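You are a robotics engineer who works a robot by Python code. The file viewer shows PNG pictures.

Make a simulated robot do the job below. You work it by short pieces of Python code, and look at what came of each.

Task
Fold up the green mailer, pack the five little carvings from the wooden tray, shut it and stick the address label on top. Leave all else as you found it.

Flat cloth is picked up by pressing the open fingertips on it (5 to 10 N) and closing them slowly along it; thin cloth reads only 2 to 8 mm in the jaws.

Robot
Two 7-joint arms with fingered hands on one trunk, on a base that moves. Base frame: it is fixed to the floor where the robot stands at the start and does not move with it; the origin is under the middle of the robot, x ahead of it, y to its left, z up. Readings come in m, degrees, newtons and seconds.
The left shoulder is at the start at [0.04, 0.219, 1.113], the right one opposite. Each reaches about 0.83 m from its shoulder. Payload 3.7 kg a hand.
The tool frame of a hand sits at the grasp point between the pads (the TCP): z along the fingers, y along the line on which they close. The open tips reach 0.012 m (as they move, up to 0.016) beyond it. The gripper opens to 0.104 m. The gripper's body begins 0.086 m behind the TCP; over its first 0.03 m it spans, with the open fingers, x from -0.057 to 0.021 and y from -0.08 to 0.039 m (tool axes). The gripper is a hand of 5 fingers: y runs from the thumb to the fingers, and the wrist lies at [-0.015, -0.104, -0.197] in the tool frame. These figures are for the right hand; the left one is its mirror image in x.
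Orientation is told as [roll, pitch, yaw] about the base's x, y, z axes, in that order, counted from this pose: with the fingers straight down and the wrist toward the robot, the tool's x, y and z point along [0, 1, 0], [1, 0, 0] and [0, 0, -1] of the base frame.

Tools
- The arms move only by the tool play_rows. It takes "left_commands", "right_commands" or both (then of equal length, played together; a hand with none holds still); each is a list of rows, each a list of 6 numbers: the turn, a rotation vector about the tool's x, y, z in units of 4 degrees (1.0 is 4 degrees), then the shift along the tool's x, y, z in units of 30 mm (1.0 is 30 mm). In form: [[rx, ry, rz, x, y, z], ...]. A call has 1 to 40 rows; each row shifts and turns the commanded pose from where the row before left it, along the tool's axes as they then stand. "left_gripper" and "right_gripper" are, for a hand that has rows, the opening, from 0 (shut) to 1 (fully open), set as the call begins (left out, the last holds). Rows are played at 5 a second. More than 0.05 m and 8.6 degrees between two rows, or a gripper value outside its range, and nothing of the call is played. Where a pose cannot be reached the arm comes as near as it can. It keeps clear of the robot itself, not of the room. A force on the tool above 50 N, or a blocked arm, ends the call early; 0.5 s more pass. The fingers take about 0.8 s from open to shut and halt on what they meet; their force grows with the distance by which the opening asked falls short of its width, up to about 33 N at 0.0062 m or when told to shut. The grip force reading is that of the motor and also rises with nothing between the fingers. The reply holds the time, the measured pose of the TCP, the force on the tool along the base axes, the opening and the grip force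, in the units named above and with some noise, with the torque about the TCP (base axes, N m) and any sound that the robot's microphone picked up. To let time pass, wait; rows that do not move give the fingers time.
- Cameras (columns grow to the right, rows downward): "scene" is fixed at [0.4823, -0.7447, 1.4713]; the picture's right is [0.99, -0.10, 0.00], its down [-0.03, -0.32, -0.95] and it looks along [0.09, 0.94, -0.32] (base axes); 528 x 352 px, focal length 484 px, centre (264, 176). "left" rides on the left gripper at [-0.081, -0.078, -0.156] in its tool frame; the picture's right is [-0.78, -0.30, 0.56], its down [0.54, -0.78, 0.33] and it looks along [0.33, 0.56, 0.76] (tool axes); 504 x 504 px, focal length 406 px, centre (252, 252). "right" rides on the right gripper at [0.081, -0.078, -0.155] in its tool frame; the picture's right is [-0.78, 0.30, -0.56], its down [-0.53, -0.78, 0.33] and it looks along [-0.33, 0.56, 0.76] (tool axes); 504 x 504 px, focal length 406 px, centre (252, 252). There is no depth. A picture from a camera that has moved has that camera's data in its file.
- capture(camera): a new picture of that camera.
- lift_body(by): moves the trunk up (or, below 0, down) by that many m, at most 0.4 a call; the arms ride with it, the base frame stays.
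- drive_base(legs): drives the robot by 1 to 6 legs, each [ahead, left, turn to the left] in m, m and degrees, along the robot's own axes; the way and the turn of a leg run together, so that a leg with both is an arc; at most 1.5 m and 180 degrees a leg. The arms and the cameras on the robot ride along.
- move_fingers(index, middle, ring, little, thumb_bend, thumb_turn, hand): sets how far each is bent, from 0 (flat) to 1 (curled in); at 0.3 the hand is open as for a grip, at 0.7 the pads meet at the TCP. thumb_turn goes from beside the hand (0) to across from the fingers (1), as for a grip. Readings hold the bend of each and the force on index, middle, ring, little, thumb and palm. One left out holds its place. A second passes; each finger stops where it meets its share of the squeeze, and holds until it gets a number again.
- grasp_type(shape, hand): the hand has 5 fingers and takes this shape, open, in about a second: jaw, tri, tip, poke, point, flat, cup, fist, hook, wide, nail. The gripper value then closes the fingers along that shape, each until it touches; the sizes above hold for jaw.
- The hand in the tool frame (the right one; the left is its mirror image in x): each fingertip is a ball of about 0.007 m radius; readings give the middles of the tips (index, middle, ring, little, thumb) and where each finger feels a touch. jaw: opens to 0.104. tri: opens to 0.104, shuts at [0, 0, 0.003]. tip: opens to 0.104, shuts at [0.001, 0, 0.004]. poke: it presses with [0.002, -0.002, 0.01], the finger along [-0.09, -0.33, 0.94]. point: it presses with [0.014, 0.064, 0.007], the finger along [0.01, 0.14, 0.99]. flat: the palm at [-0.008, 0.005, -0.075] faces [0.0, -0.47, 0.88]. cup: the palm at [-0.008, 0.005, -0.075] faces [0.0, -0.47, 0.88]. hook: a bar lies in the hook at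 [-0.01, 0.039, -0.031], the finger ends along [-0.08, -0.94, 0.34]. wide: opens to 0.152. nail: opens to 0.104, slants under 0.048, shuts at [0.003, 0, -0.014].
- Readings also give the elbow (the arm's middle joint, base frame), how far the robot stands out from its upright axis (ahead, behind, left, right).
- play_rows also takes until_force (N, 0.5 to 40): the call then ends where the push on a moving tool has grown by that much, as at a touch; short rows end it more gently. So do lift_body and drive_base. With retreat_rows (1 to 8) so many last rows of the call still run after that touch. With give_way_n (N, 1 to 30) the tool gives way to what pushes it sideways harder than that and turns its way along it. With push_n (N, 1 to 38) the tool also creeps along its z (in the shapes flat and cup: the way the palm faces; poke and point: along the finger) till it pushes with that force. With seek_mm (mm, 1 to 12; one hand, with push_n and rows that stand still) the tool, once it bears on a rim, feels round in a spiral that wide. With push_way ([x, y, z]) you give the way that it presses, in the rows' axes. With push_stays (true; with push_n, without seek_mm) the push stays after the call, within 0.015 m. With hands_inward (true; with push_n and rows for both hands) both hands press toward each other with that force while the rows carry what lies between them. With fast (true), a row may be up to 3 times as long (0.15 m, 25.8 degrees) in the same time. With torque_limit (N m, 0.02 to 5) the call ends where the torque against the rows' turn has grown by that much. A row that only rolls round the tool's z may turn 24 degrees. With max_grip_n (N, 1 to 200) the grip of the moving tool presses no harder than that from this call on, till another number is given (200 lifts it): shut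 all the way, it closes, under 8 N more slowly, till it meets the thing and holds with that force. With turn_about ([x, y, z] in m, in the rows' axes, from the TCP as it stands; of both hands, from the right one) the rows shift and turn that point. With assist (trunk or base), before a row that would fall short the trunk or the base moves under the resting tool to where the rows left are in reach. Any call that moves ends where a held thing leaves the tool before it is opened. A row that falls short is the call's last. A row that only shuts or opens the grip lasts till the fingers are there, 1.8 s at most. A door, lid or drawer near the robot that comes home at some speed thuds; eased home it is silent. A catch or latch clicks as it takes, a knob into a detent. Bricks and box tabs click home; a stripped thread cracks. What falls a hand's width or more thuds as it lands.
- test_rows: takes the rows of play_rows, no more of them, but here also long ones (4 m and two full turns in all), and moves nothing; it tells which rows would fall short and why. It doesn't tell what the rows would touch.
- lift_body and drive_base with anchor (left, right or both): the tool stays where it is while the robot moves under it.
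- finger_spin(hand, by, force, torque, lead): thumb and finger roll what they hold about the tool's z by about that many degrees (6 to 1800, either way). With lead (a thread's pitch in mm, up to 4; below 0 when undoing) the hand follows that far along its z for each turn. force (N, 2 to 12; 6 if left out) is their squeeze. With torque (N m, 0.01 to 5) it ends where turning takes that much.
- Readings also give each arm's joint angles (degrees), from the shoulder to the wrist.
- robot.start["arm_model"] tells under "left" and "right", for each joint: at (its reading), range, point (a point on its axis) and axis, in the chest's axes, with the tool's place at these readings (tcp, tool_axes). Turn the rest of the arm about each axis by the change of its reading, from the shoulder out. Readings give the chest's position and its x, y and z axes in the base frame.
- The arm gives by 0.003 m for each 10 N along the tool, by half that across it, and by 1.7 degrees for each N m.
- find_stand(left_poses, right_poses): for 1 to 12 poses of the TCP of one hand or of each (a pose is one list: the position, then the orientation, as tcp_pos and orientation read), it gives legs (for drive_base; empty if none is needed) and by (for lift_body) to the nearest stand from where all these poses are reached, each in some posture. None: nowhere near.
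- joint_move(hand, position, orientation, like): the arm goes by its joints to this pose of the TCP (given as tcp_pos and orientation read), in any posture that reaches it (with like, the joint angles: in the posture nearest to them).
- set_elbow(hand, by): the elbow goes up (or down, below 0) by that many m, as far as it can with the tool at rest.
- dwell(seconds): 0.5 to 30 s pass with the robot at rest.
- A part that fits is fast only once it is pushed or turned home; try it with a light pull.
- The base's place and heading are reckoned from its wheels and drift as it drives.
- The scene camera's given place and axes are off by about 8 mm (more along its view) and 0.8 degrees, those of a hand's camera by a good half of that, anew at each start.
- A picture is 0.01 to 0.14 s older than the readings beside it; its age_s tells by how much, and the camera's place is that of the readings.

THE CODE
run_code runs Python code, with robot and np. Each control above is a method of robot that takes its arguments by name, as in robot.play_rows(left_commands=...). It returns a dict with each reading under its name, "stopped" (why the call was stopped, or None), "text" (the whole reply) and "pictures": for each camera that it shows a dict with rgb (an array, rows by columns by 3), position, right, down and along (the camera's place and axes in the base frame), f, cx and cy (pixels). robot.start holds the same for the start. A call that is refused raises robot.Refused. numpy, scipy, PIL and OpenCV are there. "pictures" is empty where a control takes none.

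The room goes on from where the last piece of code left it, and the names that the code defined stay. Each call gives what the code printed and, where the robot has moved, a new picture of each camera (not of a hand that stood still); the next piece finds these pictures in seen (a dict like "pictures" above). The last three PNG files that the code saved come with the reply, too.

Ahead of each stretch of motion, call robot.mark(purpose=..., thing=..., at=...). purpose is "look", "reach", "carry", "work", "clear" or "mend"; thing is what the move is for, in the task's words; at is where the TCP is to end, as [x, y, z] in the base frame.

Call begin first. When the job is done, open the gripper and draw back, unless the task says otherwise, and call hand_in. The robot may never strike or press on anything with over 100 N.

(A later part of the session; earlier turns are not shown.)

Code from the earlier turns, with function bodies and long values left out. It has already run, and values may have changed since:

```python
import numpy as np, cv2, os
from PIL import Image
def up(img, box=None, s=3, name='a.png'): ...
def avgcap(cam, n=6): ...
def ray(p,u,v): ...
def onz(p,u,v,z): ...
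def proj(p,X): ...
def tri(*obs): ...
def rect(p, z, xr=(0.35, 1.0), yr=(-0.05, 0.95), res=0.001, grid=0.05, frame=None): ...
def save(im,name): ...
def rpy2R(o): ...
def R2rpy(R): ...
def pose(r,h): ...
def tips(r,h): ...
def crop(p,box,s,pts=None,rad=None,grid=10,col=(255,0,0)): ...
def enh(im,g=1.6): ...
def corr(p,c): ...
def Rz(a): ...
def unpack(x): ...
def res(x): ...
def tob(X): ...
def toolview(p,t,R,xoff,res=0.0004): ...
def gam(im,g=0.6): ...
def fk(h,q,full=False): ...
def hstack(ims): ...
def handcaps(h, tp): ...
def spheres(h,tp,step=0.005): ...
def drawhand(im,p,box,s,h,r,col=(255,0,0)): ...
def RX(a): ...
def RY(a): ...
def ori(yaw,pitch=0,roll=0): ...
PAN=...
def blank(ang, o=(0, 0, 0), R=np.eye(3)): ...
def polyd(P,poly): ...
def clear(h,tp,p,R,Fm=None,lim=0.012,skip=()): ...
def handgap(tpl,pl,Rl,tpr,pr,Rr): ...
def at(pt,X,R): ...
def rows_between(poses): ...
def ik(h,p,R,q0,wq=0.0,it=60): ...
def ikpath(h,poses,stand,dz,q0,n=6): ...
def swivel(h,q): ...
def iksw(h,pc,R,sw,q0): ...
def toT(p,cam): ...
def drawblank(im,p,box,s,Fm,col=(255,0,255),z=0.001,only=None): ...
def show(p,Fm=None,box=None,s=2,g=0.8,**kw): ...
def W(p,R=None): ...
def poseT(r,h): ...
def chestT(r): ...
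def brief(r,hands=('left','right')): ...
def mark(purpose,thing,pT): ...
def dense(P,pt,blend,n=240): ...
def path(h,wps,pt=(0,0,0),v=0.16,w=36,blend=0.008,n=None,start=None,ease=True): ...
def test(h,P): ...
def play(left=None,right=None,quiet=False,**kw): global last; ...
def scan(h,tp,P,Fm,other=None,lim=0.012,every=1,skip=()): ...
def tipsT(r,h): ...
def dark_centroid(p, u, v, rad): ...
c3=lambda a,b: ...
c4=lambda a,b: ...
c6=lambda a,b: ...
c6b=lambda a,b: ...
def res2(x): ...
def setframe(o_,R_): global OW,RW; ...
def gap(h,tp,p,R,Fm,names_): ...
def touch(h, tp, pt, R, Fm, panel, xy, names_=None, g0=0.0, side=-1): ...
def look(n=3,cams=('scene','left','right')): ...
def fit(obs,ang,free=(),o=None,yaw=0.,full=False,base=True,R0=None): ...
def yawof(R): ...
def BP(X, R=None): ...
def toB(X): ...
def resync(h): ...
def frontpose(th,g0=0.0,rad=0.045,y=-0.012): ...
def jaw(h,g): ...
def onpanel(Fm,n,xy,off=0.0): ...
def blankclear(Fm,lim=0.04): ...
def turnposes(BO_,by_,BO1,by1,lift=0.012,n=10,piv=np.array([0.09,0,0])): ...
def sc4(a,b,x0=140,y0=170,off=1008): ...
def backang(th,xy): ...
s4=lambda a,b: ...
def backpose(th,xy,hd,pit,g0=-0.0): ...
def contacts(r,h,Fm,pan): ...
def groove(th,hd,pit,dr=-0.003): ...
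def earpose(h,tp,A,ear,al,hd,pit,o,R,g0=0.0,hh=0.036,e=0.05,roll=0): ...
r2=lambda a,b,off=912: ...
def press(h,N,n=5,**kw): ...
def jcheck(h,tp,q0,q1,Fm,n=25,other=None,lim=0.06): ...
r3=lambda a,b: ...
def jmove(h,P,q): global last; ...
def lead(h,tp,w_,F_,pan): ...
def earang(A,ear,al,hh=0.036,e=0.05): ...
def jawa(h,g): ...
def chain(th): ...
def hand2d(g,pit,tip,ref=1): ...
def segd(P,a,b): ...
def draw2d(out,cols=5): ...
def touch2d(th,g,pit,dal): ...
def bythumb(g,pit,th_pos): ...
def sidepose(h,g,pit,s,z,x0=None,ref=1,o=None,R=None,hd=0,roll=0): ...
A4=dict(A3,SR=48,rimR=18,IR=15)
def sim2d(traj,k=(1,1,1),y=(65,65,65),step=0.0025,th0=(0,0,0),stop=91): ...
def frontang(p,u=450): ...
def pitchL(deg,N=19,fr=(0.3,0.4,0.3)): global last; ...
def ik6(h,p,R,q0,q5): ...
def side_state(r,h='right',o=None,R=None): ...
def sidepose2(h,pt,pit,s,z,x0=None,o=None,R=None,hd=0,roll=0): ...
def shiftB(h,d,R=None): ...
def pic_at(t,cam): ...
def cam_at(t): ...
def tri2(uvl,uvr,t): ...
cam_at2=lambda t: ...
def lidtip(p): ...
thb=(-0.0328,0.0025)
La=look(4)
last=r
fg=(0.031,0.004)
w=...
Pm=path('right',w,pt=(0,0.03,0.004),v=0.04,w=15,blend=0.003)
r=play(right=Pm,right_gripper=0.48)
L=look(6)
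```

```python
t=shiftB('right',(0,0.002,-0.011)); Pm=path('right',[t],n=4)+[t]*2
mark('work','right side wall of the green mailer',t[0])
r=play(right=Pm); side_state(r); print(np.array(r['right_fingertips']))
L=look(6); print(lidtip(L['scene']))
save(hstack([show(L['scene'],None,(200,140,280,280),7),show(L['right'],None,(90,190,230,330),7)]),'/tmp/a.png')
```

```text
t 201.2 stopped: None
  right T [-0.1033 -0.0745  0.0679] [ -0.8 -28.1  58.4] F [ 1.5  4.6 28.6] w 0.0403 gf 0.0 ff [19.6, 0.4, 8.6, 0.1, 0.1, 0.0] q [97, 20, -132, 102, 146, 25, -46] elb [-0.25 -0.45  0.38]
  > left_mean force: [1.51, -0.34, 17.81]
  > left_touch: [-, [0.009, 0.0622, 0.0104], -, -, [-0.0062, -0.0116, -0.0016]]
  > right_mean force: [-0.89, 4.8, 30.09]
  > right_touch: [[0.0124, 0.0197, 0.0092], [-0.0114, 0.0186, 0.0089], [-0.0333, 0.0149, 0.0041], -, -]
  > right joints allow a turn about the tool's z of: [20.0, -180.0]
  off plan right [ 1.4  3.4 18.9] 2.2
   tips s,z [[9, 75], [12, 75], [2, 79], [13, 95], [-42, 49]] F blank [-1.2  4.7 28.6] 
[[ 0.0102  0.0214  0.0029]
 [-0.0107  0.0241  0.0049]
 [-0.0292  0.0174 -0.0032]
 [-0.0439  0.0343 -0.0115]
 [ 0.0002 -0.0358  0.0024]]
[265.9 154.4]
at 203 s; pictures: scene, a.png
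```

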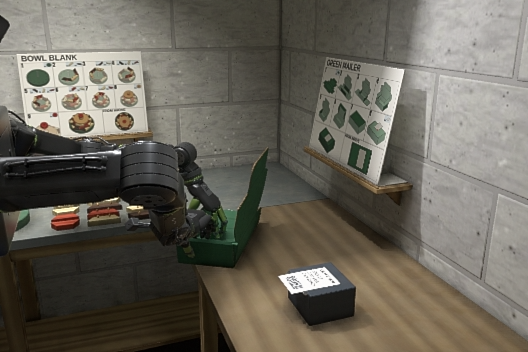

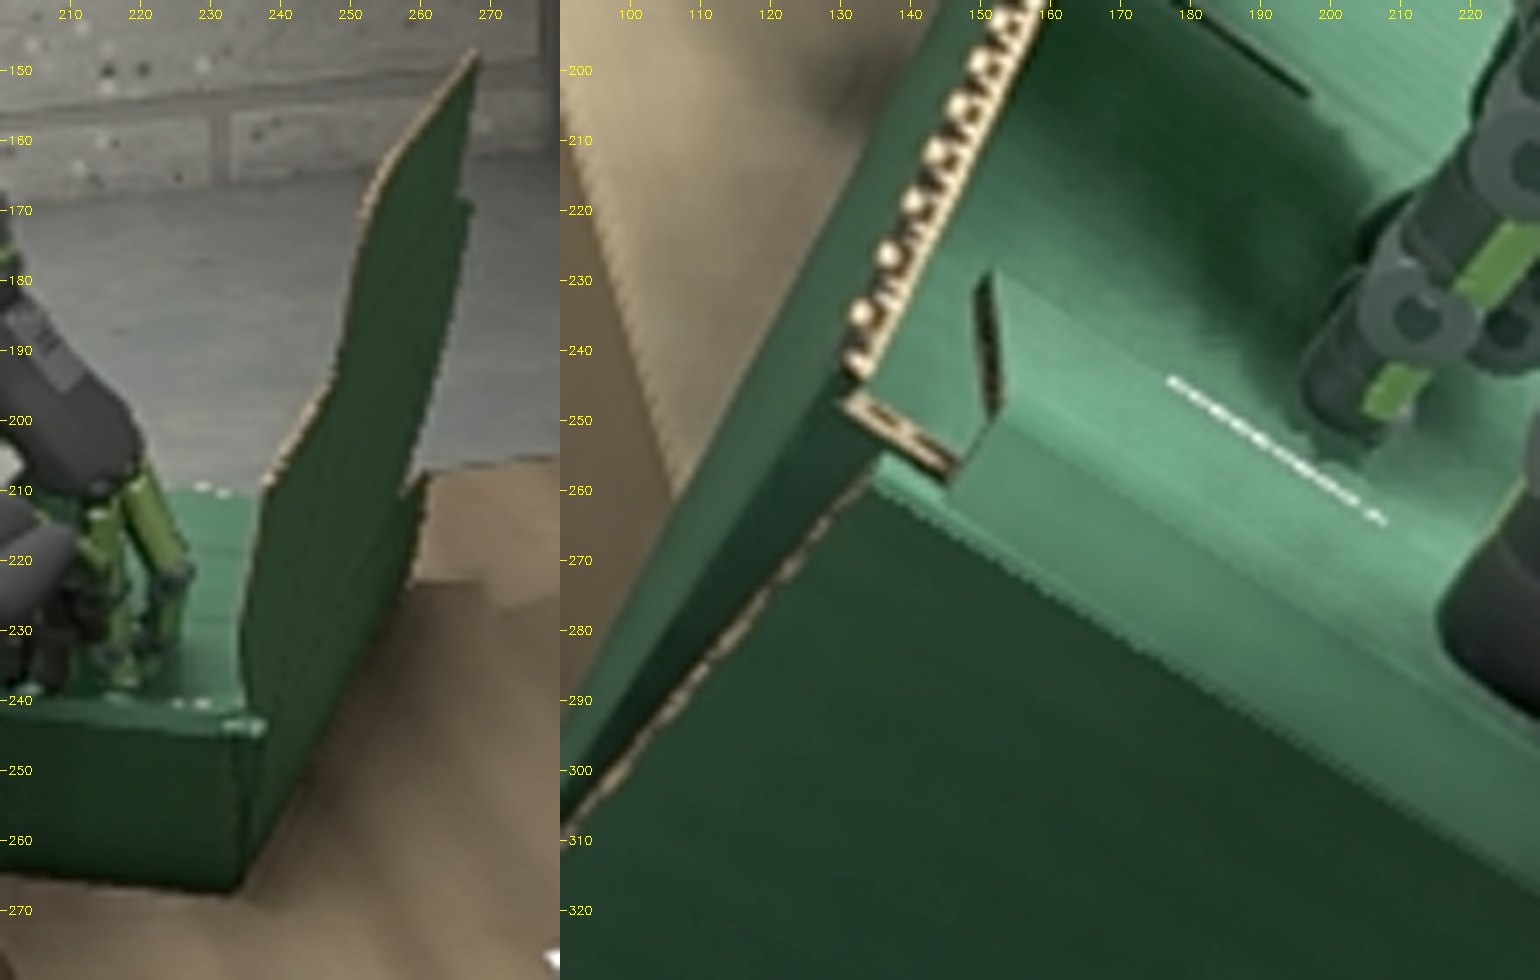

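```python
import inspect, time
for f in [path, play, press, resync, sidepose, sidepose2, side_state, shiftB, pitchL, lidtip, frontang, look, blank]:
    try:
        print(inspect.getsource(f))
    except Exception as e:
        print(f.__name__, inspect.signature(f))
L=look(4,['scene','left','right'])
save(hstack([L['left']['rgb'],L['right']['rgb']]),'hands.png') if False else None
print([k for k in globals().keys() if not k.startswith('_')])
```

```text
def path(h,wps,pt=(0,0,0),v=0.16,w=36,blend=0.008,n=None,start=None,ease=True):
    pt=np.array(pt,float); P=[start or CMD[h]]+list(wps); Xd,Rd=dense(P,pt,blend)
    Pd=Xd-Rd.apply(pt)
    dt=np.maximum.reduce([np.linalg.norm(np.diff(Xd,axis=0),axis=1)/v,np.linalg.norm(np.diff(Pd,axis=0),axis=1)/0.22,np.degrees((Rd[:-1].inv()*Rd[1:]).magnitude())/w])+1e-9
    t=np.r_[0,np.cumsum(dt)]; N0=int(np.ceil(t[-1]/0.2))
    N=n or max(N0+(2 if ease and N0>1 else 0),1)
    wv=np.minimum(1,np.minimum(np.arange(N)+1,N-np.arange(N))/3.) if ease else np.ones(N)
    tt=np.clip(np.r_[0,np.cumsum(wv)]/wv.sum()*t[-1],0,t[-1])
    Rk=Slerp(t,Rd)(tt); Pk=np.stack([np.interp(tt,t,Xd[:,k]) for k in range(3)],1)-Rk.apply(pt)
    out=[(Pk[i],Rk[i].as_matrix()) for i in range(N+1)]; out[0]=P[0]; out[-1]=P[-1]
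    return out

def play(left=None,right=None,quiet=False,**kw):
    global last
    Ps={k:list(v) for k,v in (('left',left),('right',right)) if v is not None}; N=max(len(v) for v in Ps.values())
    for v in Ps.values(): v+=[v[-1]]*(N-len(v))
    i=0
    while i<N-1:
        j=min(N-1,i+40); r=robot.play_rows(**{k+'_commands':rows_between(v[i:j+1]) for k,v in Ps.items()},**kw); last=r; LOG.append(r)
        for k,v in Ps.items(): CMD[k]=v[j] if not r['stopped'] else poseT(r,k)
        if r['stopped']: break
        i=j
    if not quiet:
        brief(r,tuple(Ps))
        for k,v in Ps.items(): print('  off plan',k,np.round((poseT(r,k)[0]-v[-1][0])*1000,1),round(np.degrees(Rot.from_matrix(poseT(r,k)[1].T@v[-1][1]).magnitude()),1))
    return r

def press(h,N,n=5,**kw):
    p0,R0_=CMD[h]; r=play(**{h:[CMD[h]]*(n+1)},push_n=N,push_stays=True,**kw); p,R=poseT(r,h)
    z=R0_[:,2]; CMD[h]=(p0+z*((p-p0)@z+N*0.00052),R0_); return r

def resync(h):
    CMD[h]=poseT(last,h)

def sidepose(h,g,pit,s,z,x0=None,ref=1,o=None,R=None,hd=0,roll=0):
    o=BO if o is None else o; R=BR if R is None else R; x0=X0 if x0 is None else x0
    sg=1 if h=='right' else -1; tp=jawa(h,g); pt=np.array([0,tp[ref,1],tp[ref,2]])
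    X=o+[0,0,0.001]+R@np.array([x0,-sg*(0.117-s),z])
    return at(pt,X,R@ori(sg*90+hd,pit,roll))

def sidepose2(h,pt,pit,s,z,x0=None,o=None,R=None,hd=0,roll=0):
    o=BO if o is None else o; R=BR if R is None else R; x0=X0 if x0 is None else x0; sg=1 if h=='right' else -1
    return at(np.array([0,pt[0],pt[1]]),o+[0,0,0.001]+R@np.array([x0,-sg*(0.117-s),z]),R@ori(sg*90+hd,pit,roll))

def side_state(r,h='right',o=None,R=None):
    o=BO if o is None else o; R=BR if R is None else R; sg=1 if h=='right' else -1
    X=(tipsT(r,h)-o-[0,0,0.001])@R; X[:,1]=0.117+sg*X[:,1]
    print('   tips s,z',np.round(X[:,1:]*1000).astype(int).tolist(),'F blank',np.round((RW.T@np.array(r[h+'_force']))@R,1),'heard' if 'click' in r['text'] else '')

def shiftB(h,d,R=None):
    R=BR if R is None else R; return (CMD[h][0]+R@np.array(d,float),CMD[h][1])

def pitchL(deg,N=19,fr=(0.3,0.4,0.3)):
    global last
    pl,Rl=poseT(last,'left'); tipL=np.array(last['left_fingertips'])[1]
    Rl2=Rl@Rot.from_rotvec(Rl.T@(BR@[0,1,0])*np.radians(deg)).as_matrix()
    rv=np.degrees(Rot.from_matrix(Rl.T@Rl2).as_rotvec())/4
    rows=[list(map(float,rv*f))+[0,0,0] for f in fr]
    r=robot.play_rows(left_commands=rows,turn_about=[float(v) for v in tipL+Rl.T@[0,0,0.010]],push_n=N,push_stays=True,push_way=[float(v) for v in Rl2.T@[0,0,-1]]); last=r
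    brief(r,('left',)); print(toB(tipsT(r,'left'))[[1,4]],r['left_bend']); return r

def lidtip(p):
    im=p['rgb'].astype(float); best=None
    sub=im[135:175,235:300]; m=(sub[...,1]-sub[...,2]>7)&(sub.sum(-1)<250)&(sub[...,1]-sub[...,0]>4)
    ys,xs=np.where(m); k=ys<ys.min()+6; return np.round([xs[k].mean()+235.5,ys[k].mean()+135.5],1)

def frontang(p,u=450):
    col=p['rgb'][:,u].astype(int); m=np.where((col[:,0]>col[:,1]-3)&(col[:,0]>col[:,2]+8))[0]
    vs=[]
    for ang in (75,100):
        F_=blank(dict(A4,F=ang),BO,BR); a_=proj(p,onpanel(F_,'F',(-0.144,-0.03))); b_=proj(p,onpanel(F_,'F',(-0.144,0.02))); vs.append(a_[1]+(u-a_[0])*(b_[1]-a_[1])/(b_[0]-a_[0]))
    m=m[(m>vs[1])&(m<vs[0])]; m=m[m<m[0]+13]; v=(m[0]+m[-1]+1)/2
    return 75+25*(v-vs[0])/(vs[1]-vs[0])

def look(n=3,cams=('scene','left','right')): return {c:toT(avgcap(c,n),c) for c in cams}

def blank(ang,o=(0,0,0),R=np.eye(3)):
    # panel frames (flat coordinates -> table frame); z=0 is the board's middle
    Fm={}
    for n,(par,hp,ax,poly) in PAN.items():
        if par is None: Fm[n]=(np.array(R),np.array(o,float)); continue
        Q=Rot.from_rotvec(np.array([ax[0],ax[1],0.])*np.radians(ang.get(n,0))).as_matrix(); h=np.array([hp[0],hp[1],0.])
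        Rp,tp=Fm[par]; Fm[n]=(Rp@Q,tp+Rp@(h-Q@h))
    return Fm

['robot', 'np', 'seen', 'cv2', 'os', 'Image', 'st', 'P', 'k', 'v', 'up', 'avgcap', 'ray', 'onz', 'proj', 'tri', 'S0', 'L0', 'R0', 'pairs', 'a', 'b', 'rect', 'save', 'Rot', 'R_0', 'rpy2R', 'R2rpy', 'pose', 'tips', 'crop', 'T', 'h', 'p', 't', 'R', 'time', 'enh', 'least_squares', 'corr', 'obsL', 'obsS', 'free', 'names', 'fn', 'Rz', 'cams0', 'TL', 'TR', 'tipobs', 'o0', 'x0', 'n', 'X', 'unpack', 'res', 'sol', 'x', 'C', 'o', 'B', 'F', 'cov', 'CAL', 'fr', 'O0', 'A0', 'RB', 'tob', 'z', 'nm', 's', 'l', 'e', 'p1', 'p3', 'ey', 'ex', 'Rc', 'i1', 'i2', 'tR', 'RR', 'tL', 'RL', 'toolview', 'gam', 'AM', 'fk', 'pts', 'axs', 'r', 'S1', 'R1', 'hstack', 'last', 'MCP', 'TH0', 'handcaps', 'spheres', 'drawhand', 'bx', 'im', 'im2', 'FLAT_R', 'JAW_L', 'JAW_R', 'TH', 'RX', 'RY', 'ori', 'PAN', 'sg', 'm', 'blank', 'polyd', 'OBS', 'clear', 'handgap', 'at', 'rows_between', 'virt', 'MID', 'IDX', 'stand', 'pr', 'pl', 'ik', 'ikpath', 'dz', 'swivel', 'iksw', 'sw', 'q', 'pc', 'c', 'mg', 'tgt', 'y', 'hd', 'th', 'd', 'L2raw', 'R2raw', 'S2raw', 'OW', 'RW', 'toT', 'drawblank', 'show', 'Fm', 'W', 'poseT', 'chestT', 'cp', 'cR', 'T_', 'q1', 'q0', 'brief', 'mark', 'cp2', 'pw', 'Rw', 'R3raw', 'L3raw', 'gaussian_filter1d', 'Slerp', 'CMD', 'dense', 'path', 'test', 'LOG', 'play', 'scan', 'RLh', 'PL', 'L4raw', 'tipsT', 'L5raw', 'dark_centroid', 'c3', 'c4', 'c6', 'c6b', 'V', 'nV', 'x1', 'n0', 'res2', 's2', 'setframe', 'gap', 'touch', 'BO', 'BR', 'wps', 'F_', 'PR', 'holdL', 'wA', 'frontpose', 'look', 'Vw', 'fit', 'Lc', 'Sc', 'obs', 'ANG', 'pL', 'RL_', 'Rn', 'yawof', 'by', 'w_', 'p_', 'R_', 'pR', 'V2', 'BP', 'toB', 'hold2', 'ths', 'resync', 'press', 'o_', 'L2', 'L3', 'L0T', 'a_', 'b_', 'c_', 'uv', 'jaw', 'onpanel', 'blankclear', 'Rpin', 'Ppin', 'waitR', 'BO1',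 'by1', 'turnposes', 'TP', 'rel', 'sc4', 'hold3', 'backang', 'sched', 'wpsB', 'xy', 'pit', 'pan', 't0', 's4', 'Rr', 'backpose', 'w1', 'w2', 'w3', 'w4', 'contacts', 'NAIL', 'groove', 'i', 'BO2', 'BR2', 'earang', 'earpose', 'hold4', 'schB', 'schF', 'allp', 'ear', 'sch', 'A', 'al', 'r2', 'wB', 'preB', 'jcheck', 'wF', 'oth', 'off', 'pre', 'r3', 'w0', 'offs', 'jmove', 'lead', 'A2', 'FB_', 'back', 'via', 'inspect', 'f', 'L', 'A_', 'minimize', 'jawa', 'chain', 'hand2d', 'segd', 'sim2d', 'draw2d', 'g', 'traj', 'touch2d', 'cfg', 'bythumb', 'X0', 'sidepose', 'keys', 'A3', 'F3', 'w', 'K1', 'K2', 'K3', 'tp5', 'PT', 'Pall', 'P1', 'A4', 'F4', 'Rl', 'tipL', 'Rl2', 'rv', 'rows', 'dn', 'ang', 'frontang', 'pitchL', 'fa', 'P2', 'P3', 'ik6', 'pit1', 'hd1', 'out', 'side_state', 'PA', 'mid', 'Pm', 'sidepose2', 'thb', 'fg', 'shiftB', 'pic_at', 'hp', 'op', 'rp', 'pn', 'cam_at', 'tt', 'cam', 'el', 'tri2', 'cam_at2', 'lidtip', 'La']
at 205 s; pictures: none, as the robot has not moved
```

```python
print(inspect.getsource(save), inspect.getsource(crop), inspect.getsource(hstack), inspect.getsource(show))
Image.fromarray(np.hstack([L['left']['rgb'],L['right']['rgb']]).astype(np.uint8)).resize((2000,1000),Image.BICUBIC).save('hands.png')
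Image.fromarray(L['scene']['rgb'].astype(np.uint8)[90:290,130:430]).resize((1500,1000),Image.BICUBIC).save('scene.png')
print(PAN)
print(A4)
brief(last,('left','right'))
side_state(last)
print(lidtip(L['scene']))
```

```text
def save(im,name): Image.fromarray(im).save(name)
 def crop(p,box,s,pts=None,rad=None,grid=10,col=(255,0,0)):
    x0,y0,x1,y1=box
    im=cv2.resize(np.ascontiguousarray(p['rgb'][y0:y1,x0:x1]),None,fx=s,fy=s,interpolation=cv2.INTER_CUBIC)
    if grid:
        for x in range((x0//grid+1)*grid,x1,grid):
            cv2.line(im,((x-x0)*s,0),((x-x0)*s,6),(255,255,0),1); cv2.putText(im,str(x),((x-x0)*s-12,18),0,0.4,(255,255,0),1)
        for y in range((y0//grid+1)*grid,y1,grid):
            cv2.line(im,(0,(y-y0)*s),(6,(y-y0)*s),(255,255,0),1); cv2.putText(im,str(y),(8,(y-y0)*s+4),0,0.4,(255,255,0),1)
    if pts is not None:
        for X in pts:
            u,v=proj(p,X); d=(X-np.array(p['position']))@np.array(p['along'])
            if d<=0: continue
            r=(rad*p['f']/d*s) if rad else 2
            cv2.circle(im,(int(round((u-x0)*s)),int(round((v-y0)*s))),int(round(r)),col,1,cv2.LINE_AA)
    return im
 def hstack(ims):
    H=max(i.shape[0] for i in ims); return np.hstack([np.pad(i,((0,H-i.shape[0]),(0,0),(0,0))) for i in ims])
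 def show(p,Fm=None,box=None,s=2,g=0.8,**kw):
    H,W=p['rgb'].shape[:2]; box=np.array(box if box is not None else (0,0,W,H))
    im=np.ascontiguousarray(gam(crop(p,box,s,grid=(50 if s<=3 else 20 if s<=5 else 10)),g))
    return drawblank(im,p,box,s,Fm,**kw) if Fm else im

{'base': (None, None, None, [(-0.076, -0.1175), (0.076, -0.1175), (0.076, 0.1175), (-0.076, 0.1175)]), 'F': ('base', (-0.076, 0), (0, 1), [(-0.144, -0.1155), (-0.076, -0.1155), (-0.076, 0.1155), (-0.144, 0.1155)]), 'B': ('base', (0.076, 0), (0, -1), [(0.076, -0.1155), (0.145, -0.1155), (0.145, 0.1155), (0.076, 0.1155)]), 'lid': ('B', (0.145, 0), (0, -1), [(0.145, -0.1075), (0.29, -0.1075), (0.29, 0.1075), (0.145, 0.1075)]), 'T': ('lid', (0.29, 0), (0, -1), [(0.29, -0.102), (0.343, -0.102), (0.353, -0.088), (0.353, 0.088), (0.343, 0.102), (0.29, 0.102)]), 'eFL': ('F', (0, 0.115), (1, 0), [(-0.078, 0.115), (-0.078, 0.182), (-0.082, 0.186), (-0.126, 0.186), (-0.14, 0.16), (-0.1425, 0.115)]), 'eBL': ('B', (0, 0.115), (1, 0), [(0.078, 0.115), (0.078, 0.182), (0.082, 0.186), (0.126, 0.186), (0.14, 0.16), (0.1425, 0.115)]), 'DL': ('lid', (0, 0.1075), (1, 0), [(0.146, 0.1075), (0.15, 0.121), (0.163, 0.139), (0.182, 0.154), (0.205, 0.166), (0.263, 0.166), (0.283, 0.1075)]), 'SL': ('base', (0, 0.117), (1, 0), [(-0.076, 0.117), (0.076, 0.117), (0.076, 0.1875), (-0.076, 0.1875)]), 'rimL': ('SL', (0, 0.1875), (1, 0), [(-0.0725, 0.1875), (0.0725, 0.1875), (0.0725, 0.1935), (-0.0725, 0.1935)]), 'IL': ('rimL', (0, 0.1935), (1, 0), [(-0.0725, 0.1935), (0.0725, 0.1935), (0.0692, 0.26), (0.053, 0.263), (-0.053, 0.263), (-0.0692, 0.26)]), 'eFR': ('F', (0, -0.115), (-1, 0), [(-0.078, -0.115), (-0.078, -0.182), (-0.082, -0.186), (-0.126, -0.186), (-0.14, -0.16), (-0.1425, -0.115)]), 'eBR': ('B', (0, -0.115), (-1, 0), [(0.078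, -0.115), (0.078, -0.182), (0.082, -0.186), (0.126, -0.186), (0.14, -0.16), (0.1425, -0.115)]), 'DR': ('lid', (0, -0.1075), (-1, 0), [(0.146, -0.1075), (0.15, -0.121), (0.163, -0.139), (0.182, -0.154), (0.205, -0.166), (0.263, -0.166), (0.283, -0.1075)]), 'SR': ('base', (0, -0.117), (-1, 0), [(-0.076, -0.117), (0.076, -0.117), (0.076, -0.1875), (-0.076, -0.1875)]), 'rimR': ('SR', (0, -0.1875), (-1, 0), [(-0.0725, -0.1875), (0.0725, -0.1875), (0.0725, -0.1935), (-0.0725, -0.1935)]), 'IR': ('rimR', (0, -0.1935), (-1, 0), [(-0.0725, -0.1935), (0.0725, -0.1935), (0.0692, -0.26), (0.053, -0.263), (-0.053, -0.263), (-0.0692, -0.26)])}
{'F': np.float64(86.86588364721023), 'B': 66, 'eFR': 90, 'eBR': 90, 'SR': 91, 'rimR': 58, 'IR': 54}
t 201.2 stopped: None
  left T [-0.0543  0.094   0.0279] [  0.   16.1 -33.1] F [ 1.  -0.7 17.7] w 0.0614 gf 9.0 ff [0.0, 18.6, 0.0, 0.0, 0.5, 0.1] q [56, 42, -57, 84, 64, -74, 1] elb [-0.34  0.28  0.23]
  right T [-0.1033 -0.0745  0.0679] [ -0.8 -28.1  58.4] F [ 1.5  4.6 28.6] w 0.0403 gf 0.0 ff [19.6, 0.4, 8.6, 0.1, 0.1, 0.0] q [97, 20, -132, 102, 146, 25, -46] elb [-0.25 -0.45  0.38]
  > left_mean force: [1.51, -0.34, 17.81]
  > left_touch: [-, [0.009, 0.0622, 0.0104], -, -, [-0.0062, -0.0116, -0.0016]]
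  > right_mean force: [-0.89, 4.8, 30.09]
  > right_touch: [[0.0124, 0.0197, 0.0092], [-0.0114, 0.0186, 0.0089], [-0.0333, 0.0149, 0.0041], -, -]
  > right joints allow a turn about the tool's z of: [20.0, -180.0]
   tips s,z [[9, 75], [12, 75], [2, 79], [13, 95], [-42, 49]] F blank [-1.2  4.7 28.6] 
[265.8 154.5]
at 205 s; pictures: hands.png, scene.png
```

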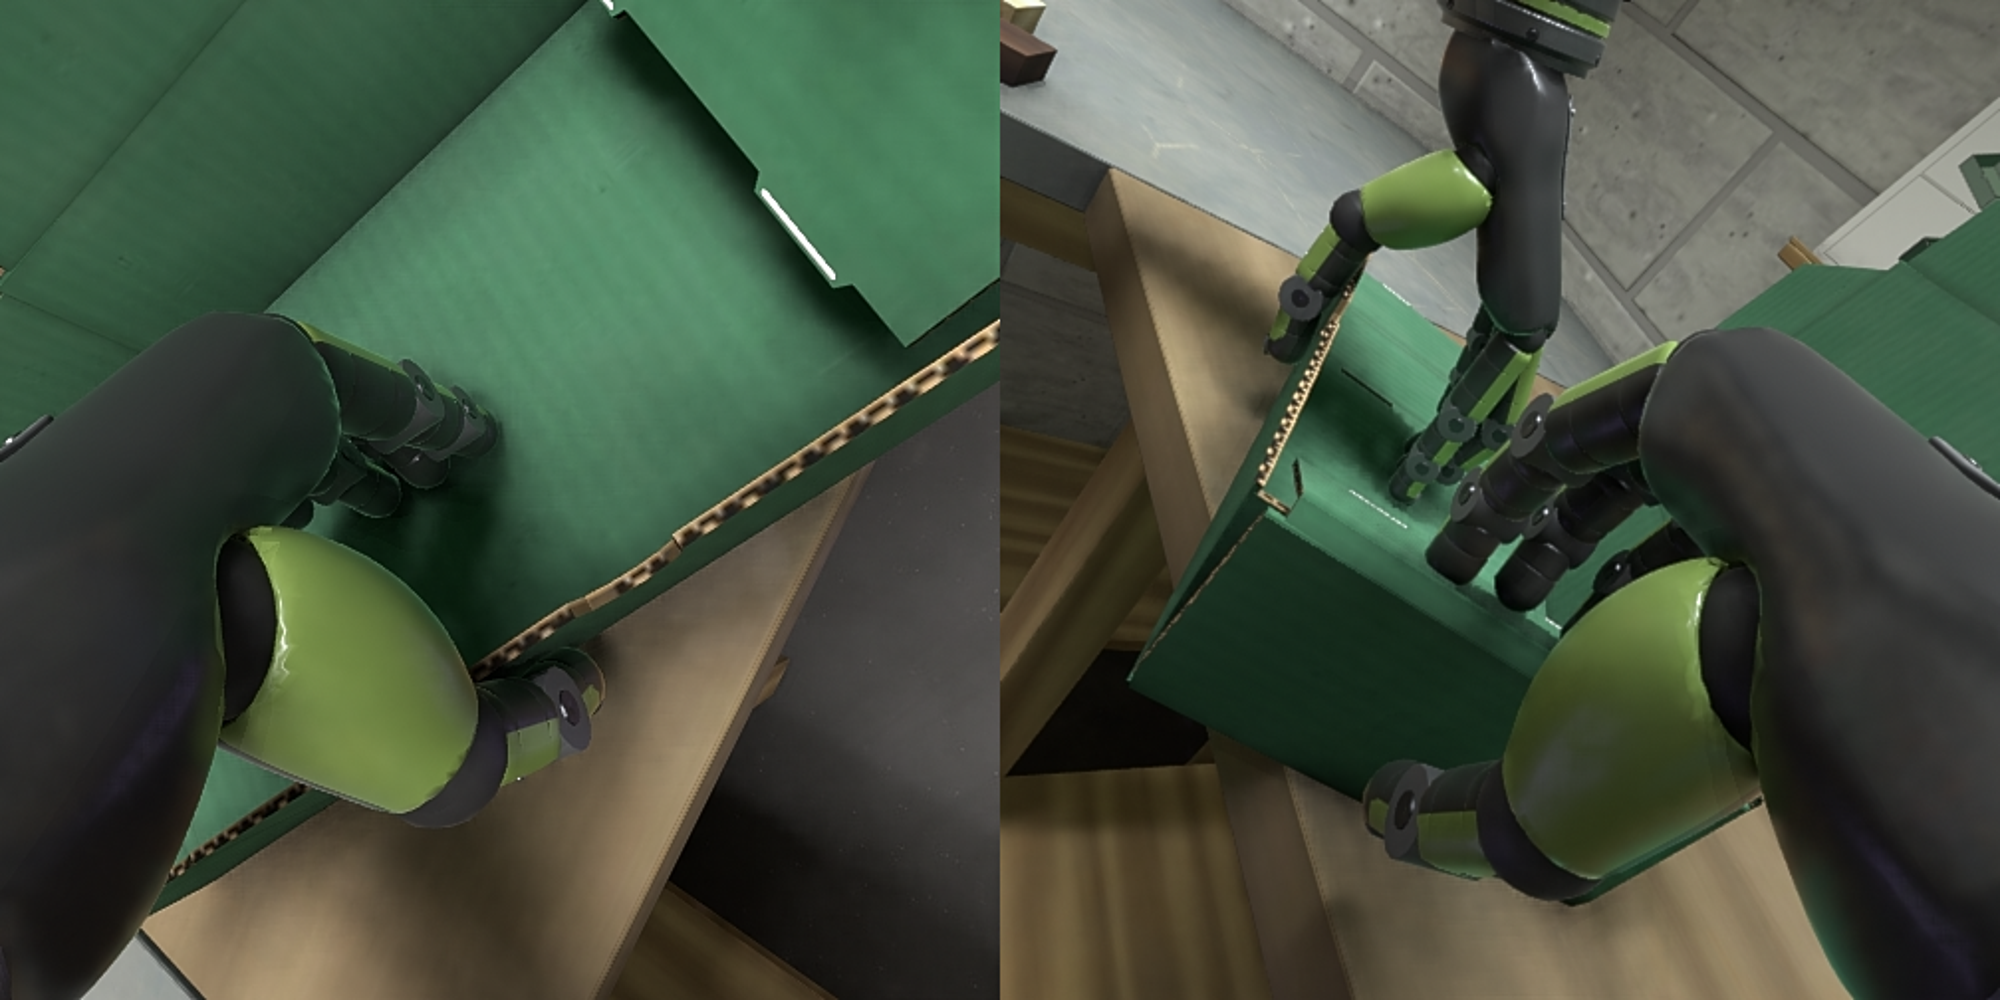

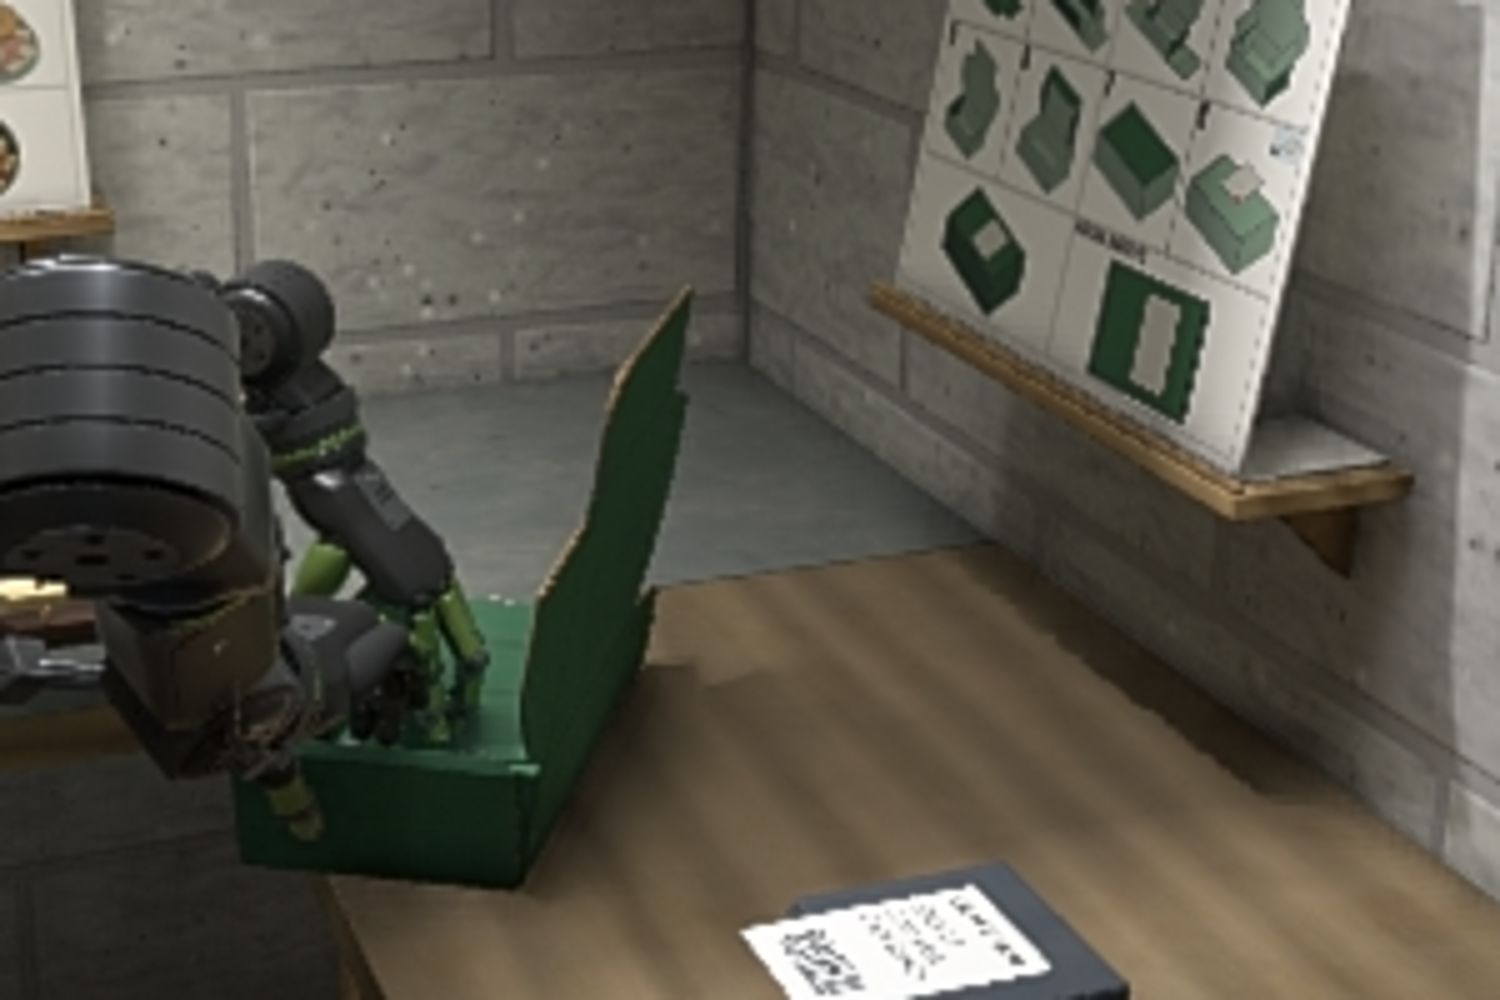

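```python
L=look(8)
save(hstack([show(L['right'],None,(105,215,175,285),14,0.7),show(L['right'],None,(240,280,310,350),14,0.7)]),'z1.png')
save(show(L['scene'],None,(205,225,250,270),22,0.6),'z2.png')
```

```text
at 209 s; pictures: z1.png, z2.png
```

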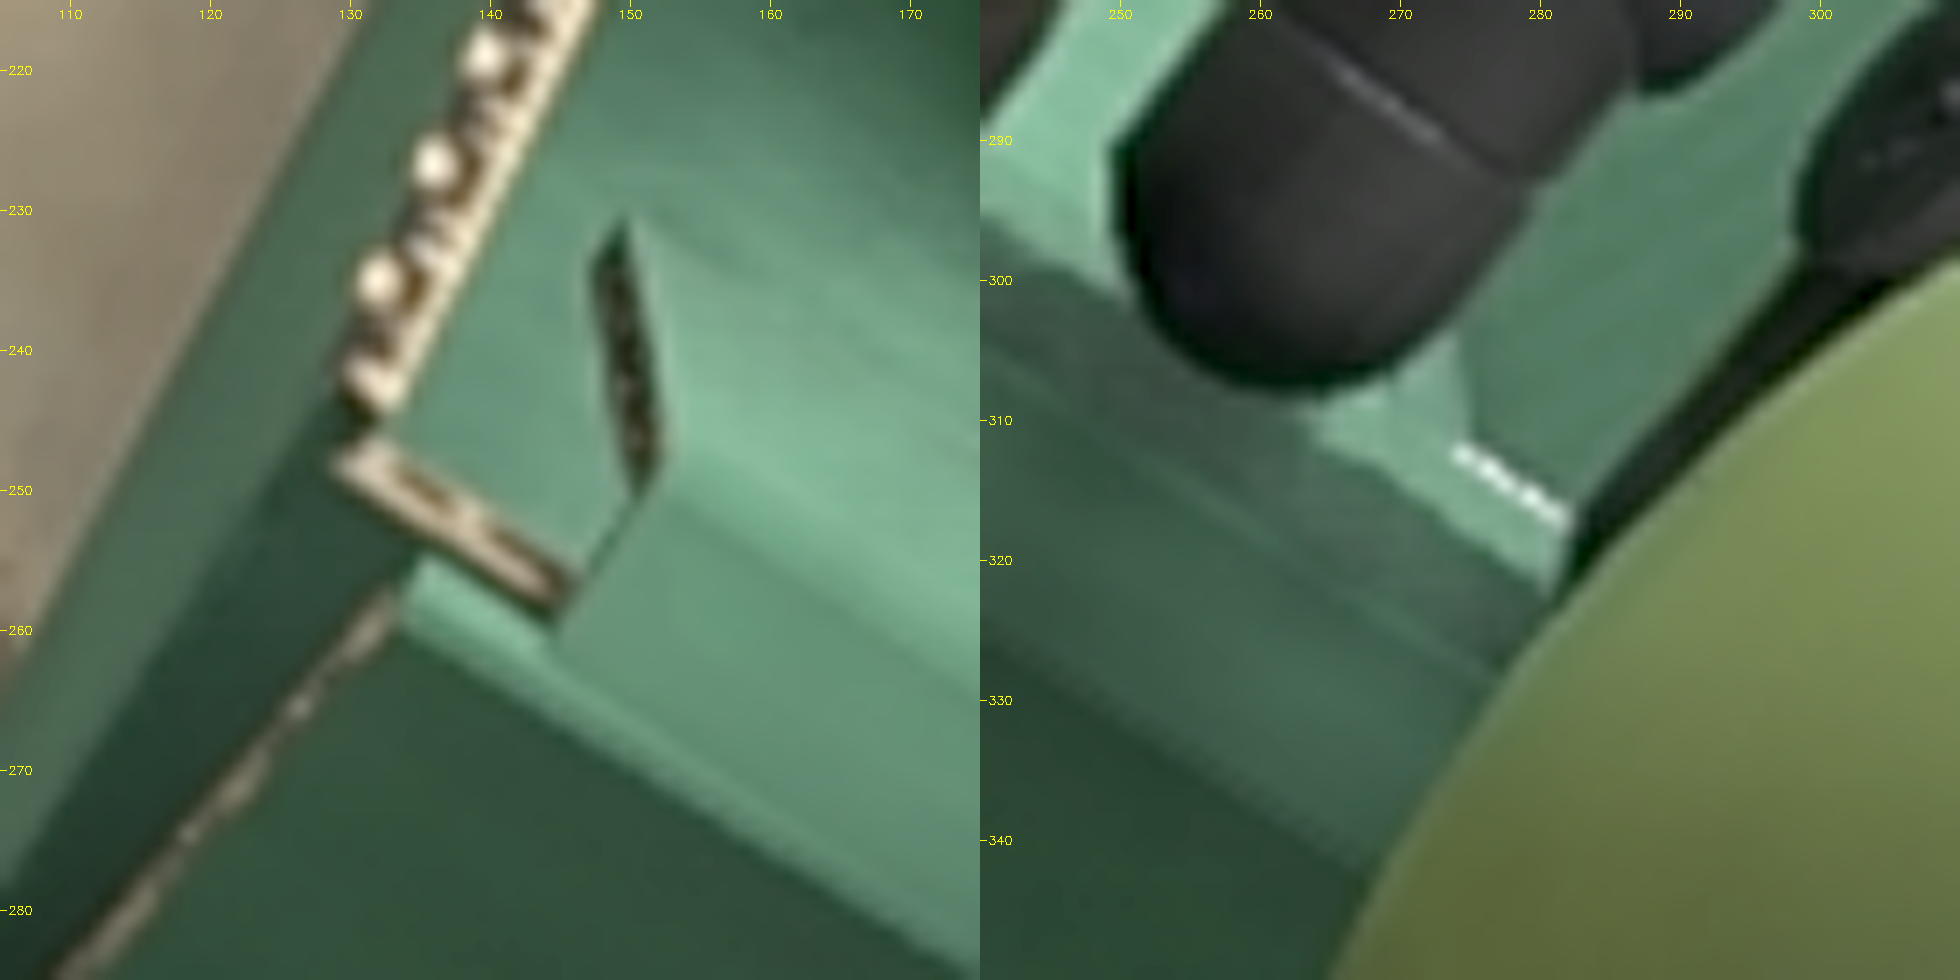

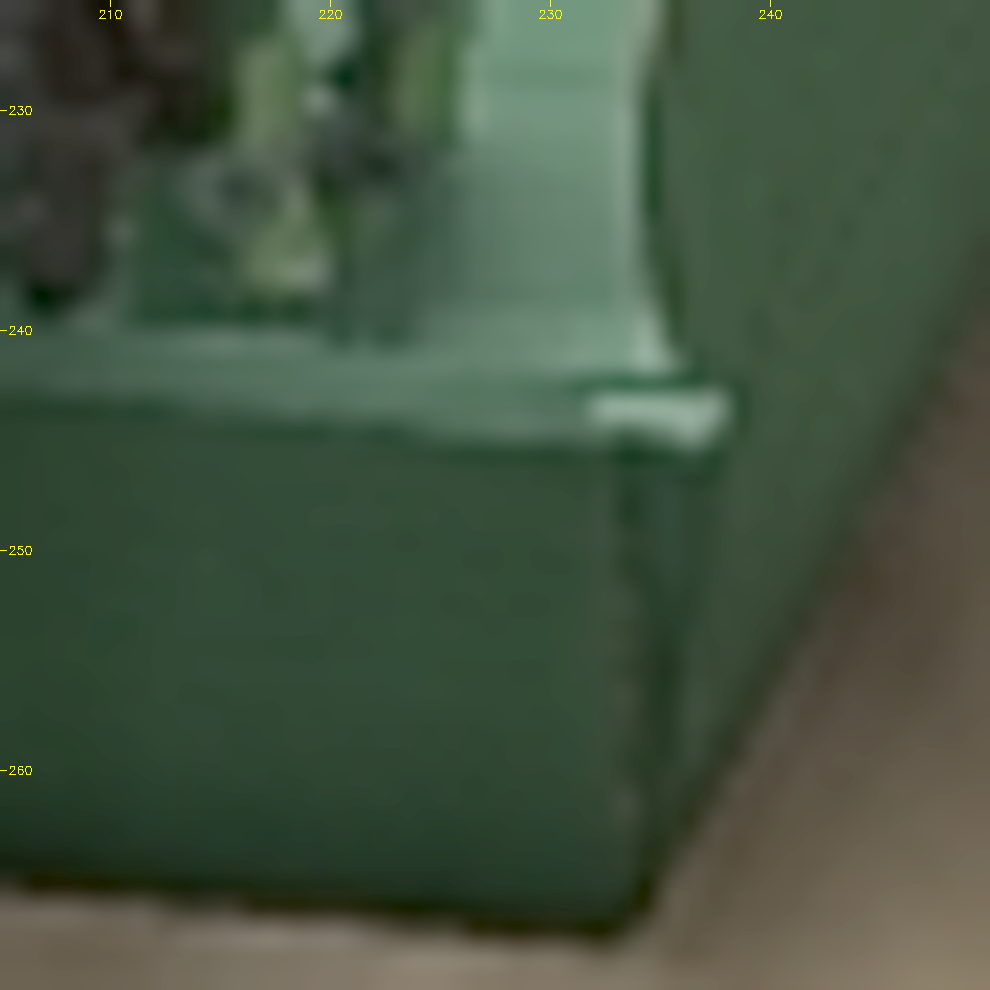

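```python
Lr=L['right']; Ll=L['left']
save(hstack([show(Lr,None,(50,320,100,370),14,0.6),show(Ll,None,(370,80,470,190),8,0.7)]),'z1.png')
obs=[(Lr,'rimR',(-0.0725,-0.1875,-0.001),(144.5,261.5)),(Lr,'rimR',(-0.0725,-0.1935,-0.001),(151.3,250.3)),(Lr,'IR',(-0.0692,-0.26,-0.001),(149.7,230.5)),
     (Lr,'SR',(-0.076,-0.1875,-0.001),(133.5,259.5)),(Lr,'SR',(-0.076,-0.117,-0.001),(65,342.5)),(Ll,'IR',(-0.0692,-0.26,-0.001),(456.3,173.5))]
a,oo,RR_=fit(obs,dict(A4,B=82,SR=87,rimR=88,IR=40),free=('SR','rimR','IR'),yaw=-32,base=True)
a2,oo2,RR2=fit(obs,dict(A4,B=82,SR=87,rimR=88,IR=40),free=('SR','rimR','IR'),yaw=-32,base=False)
save(hstack([show(Lr,blank(a,oo,RR_),(105,215,175,285),14,0.7),show(Lr,blank(a,oo,RR_),(0,100,330,480),2,0.7)]),'z2.png')
```

```text
fit o [-0.0138  0.0182 -0.001 ] rpy [  0.    0.  -34.2] {'SR': 84.0, 'rimR': 57.6, 'IR': 63.7} res [-0.9  0.6 -0.1  0.2  4.7  2.2  1.5 -0.3 -0.7 -0.4  1.6  2.6]
fit o [-0.016   0.0225 -0.001 ] rpy [  0.   0. -32.] {'SR': 84.3, 'rimR': 51.6, 'IR': 68.7} res [ 0.2  1.4  1.   0.6  3.1 -1.2  2.8  0.5 -0.4  0.5  4.6  6.2]
at 209 s; pictures: z1.png, z2.png
```

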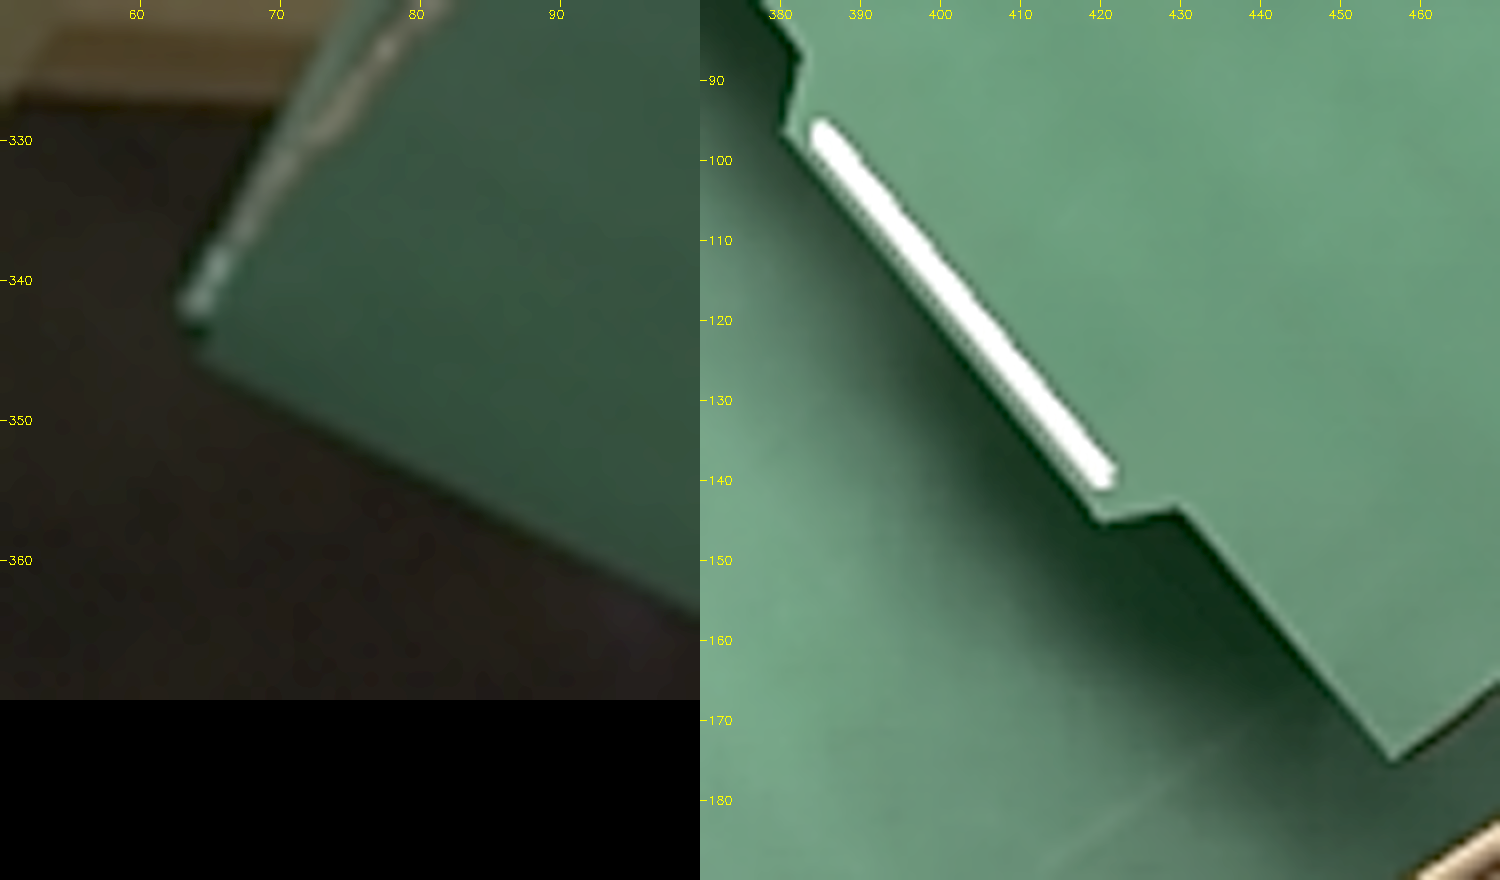

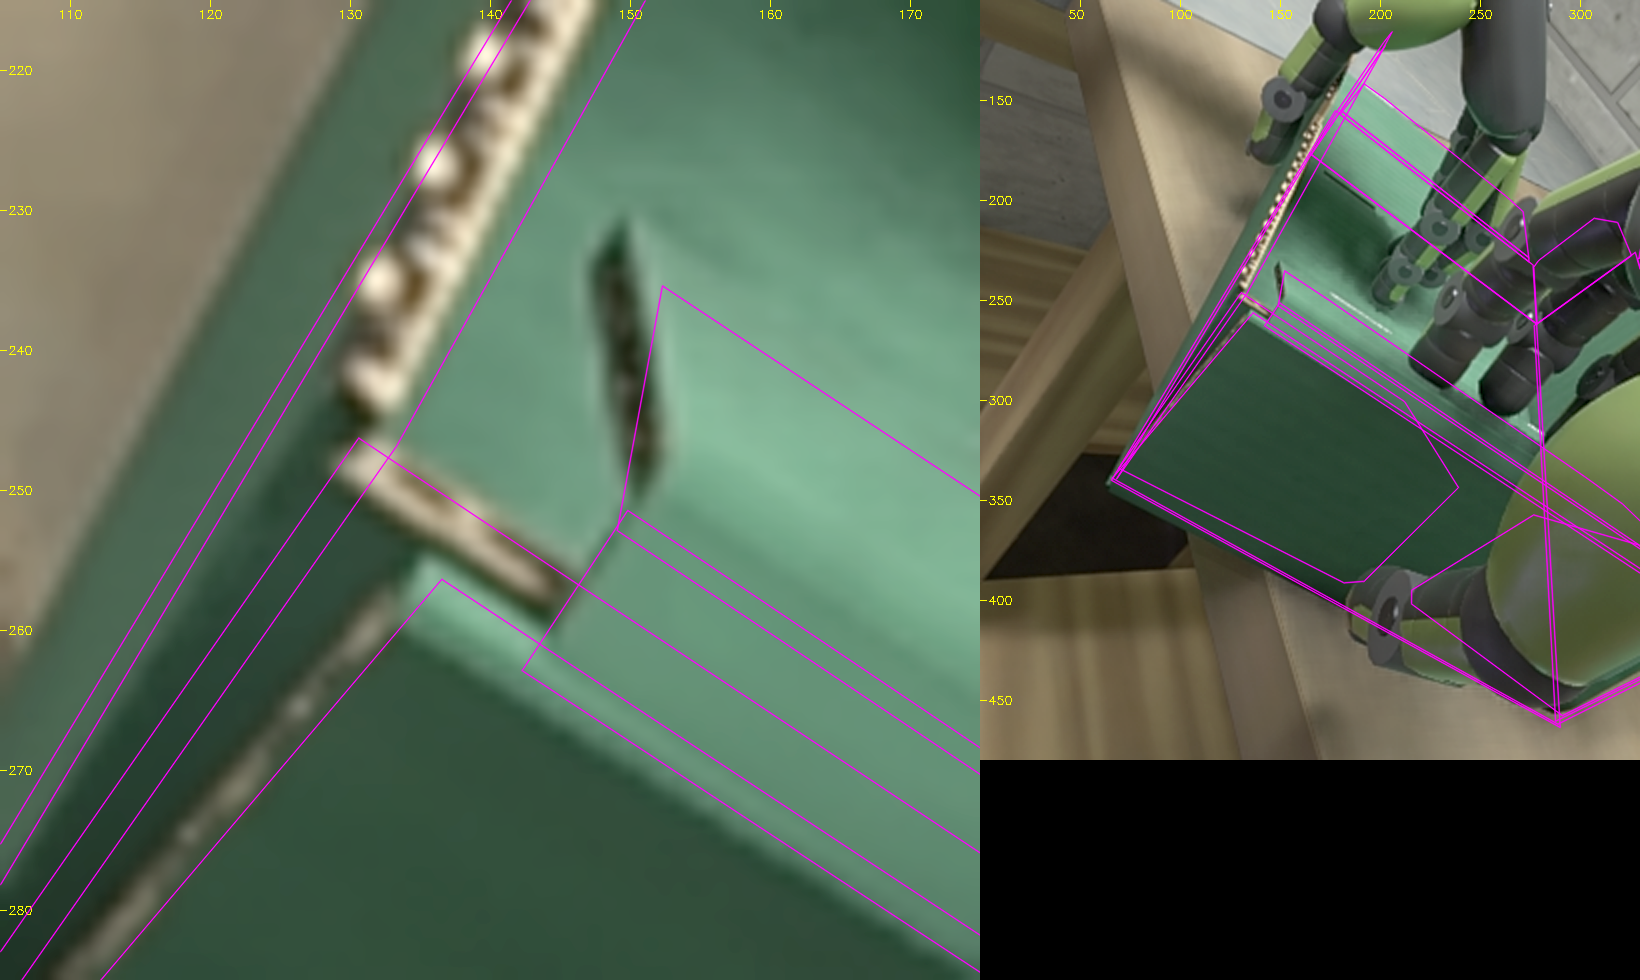

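```python
mark('mend','green mailer: right side wall',poseT(last,'right')[0])
r=robot.move_fingers(thumb_bend=0.0,thumb_turn=1.0,hand='right'); last=r; brief(r); side_state(r); print(r['right_fingertips'],r['right_bend'])
```

```text
t 210.3 stopped: None
  left T [-0.0541  0.0943  0.0278] [  0.   16.1 -33.3] F [-0.1 -1.  18. ] w 0.0614 gf 9.2 ff [0.0, 18.8, 0.0, 0.0, 0.7, 0.0] q [56, 42, -57, 84, 64, -74, 0] elb [-0.34  0.28  0.23]
  right T [-0.1027 -0.0723  0.0681] [ -1.2 -28.1  58.6] F [ 3.6  7.8 29. ] w 0.0772 gf 14.7 ff [16.7, 0.1, 12.8, 0.0, 0.1, 0.0] q [97, 20, -132, 102, 146, 25, -46] elb [-0.24 -0.45  0.38]
  > left_mean force: [1.45, -1.63, 18.49]
  > left_touch: [-, [0.009, 0.0624, 0.01], -, -, [-0.0059, -0.0113, -0.0011]]
  > right_mean force: [1.49, 8.45, 29.31]
  > right_touch: [[0.0124, 0.0185, 0.009], -, [-0.0327, 0.0136, 0.0038], -, -]
   tips s,z [[10, 75], [15, 75], [4, 79], [16, 95], [-74, 36]] F blank [-1.1  8.5 29. ] 
[[0.0103, 0.0201, 0.0025], [-0.0108, 0.0249, 0.0054], [-0.0282, 0.0171, -0.003], [-0.0439, 0.0343, -0.0115], [0.0018, -0.0721, -0.0026]] [0.61, 0.56, 0.65, 0.51, 0.19, 0.96]
at 210 s; pictures: scene, right
```

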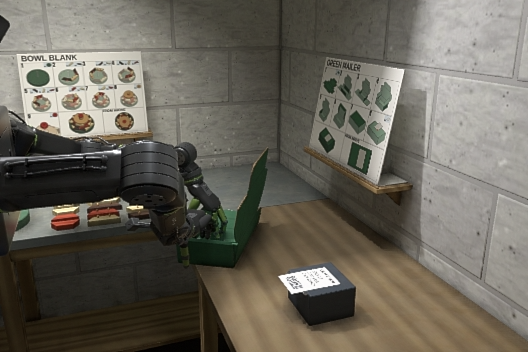

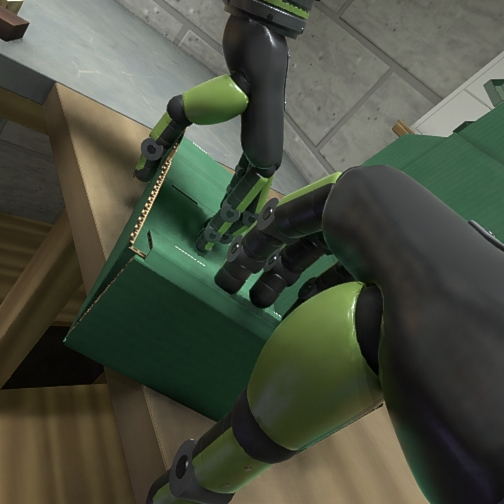

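```python
r=robot.capture(camera='right'); print(r['text'])
```

```text
taken
at 210 s; pictures: none, as the robot has not moved
```

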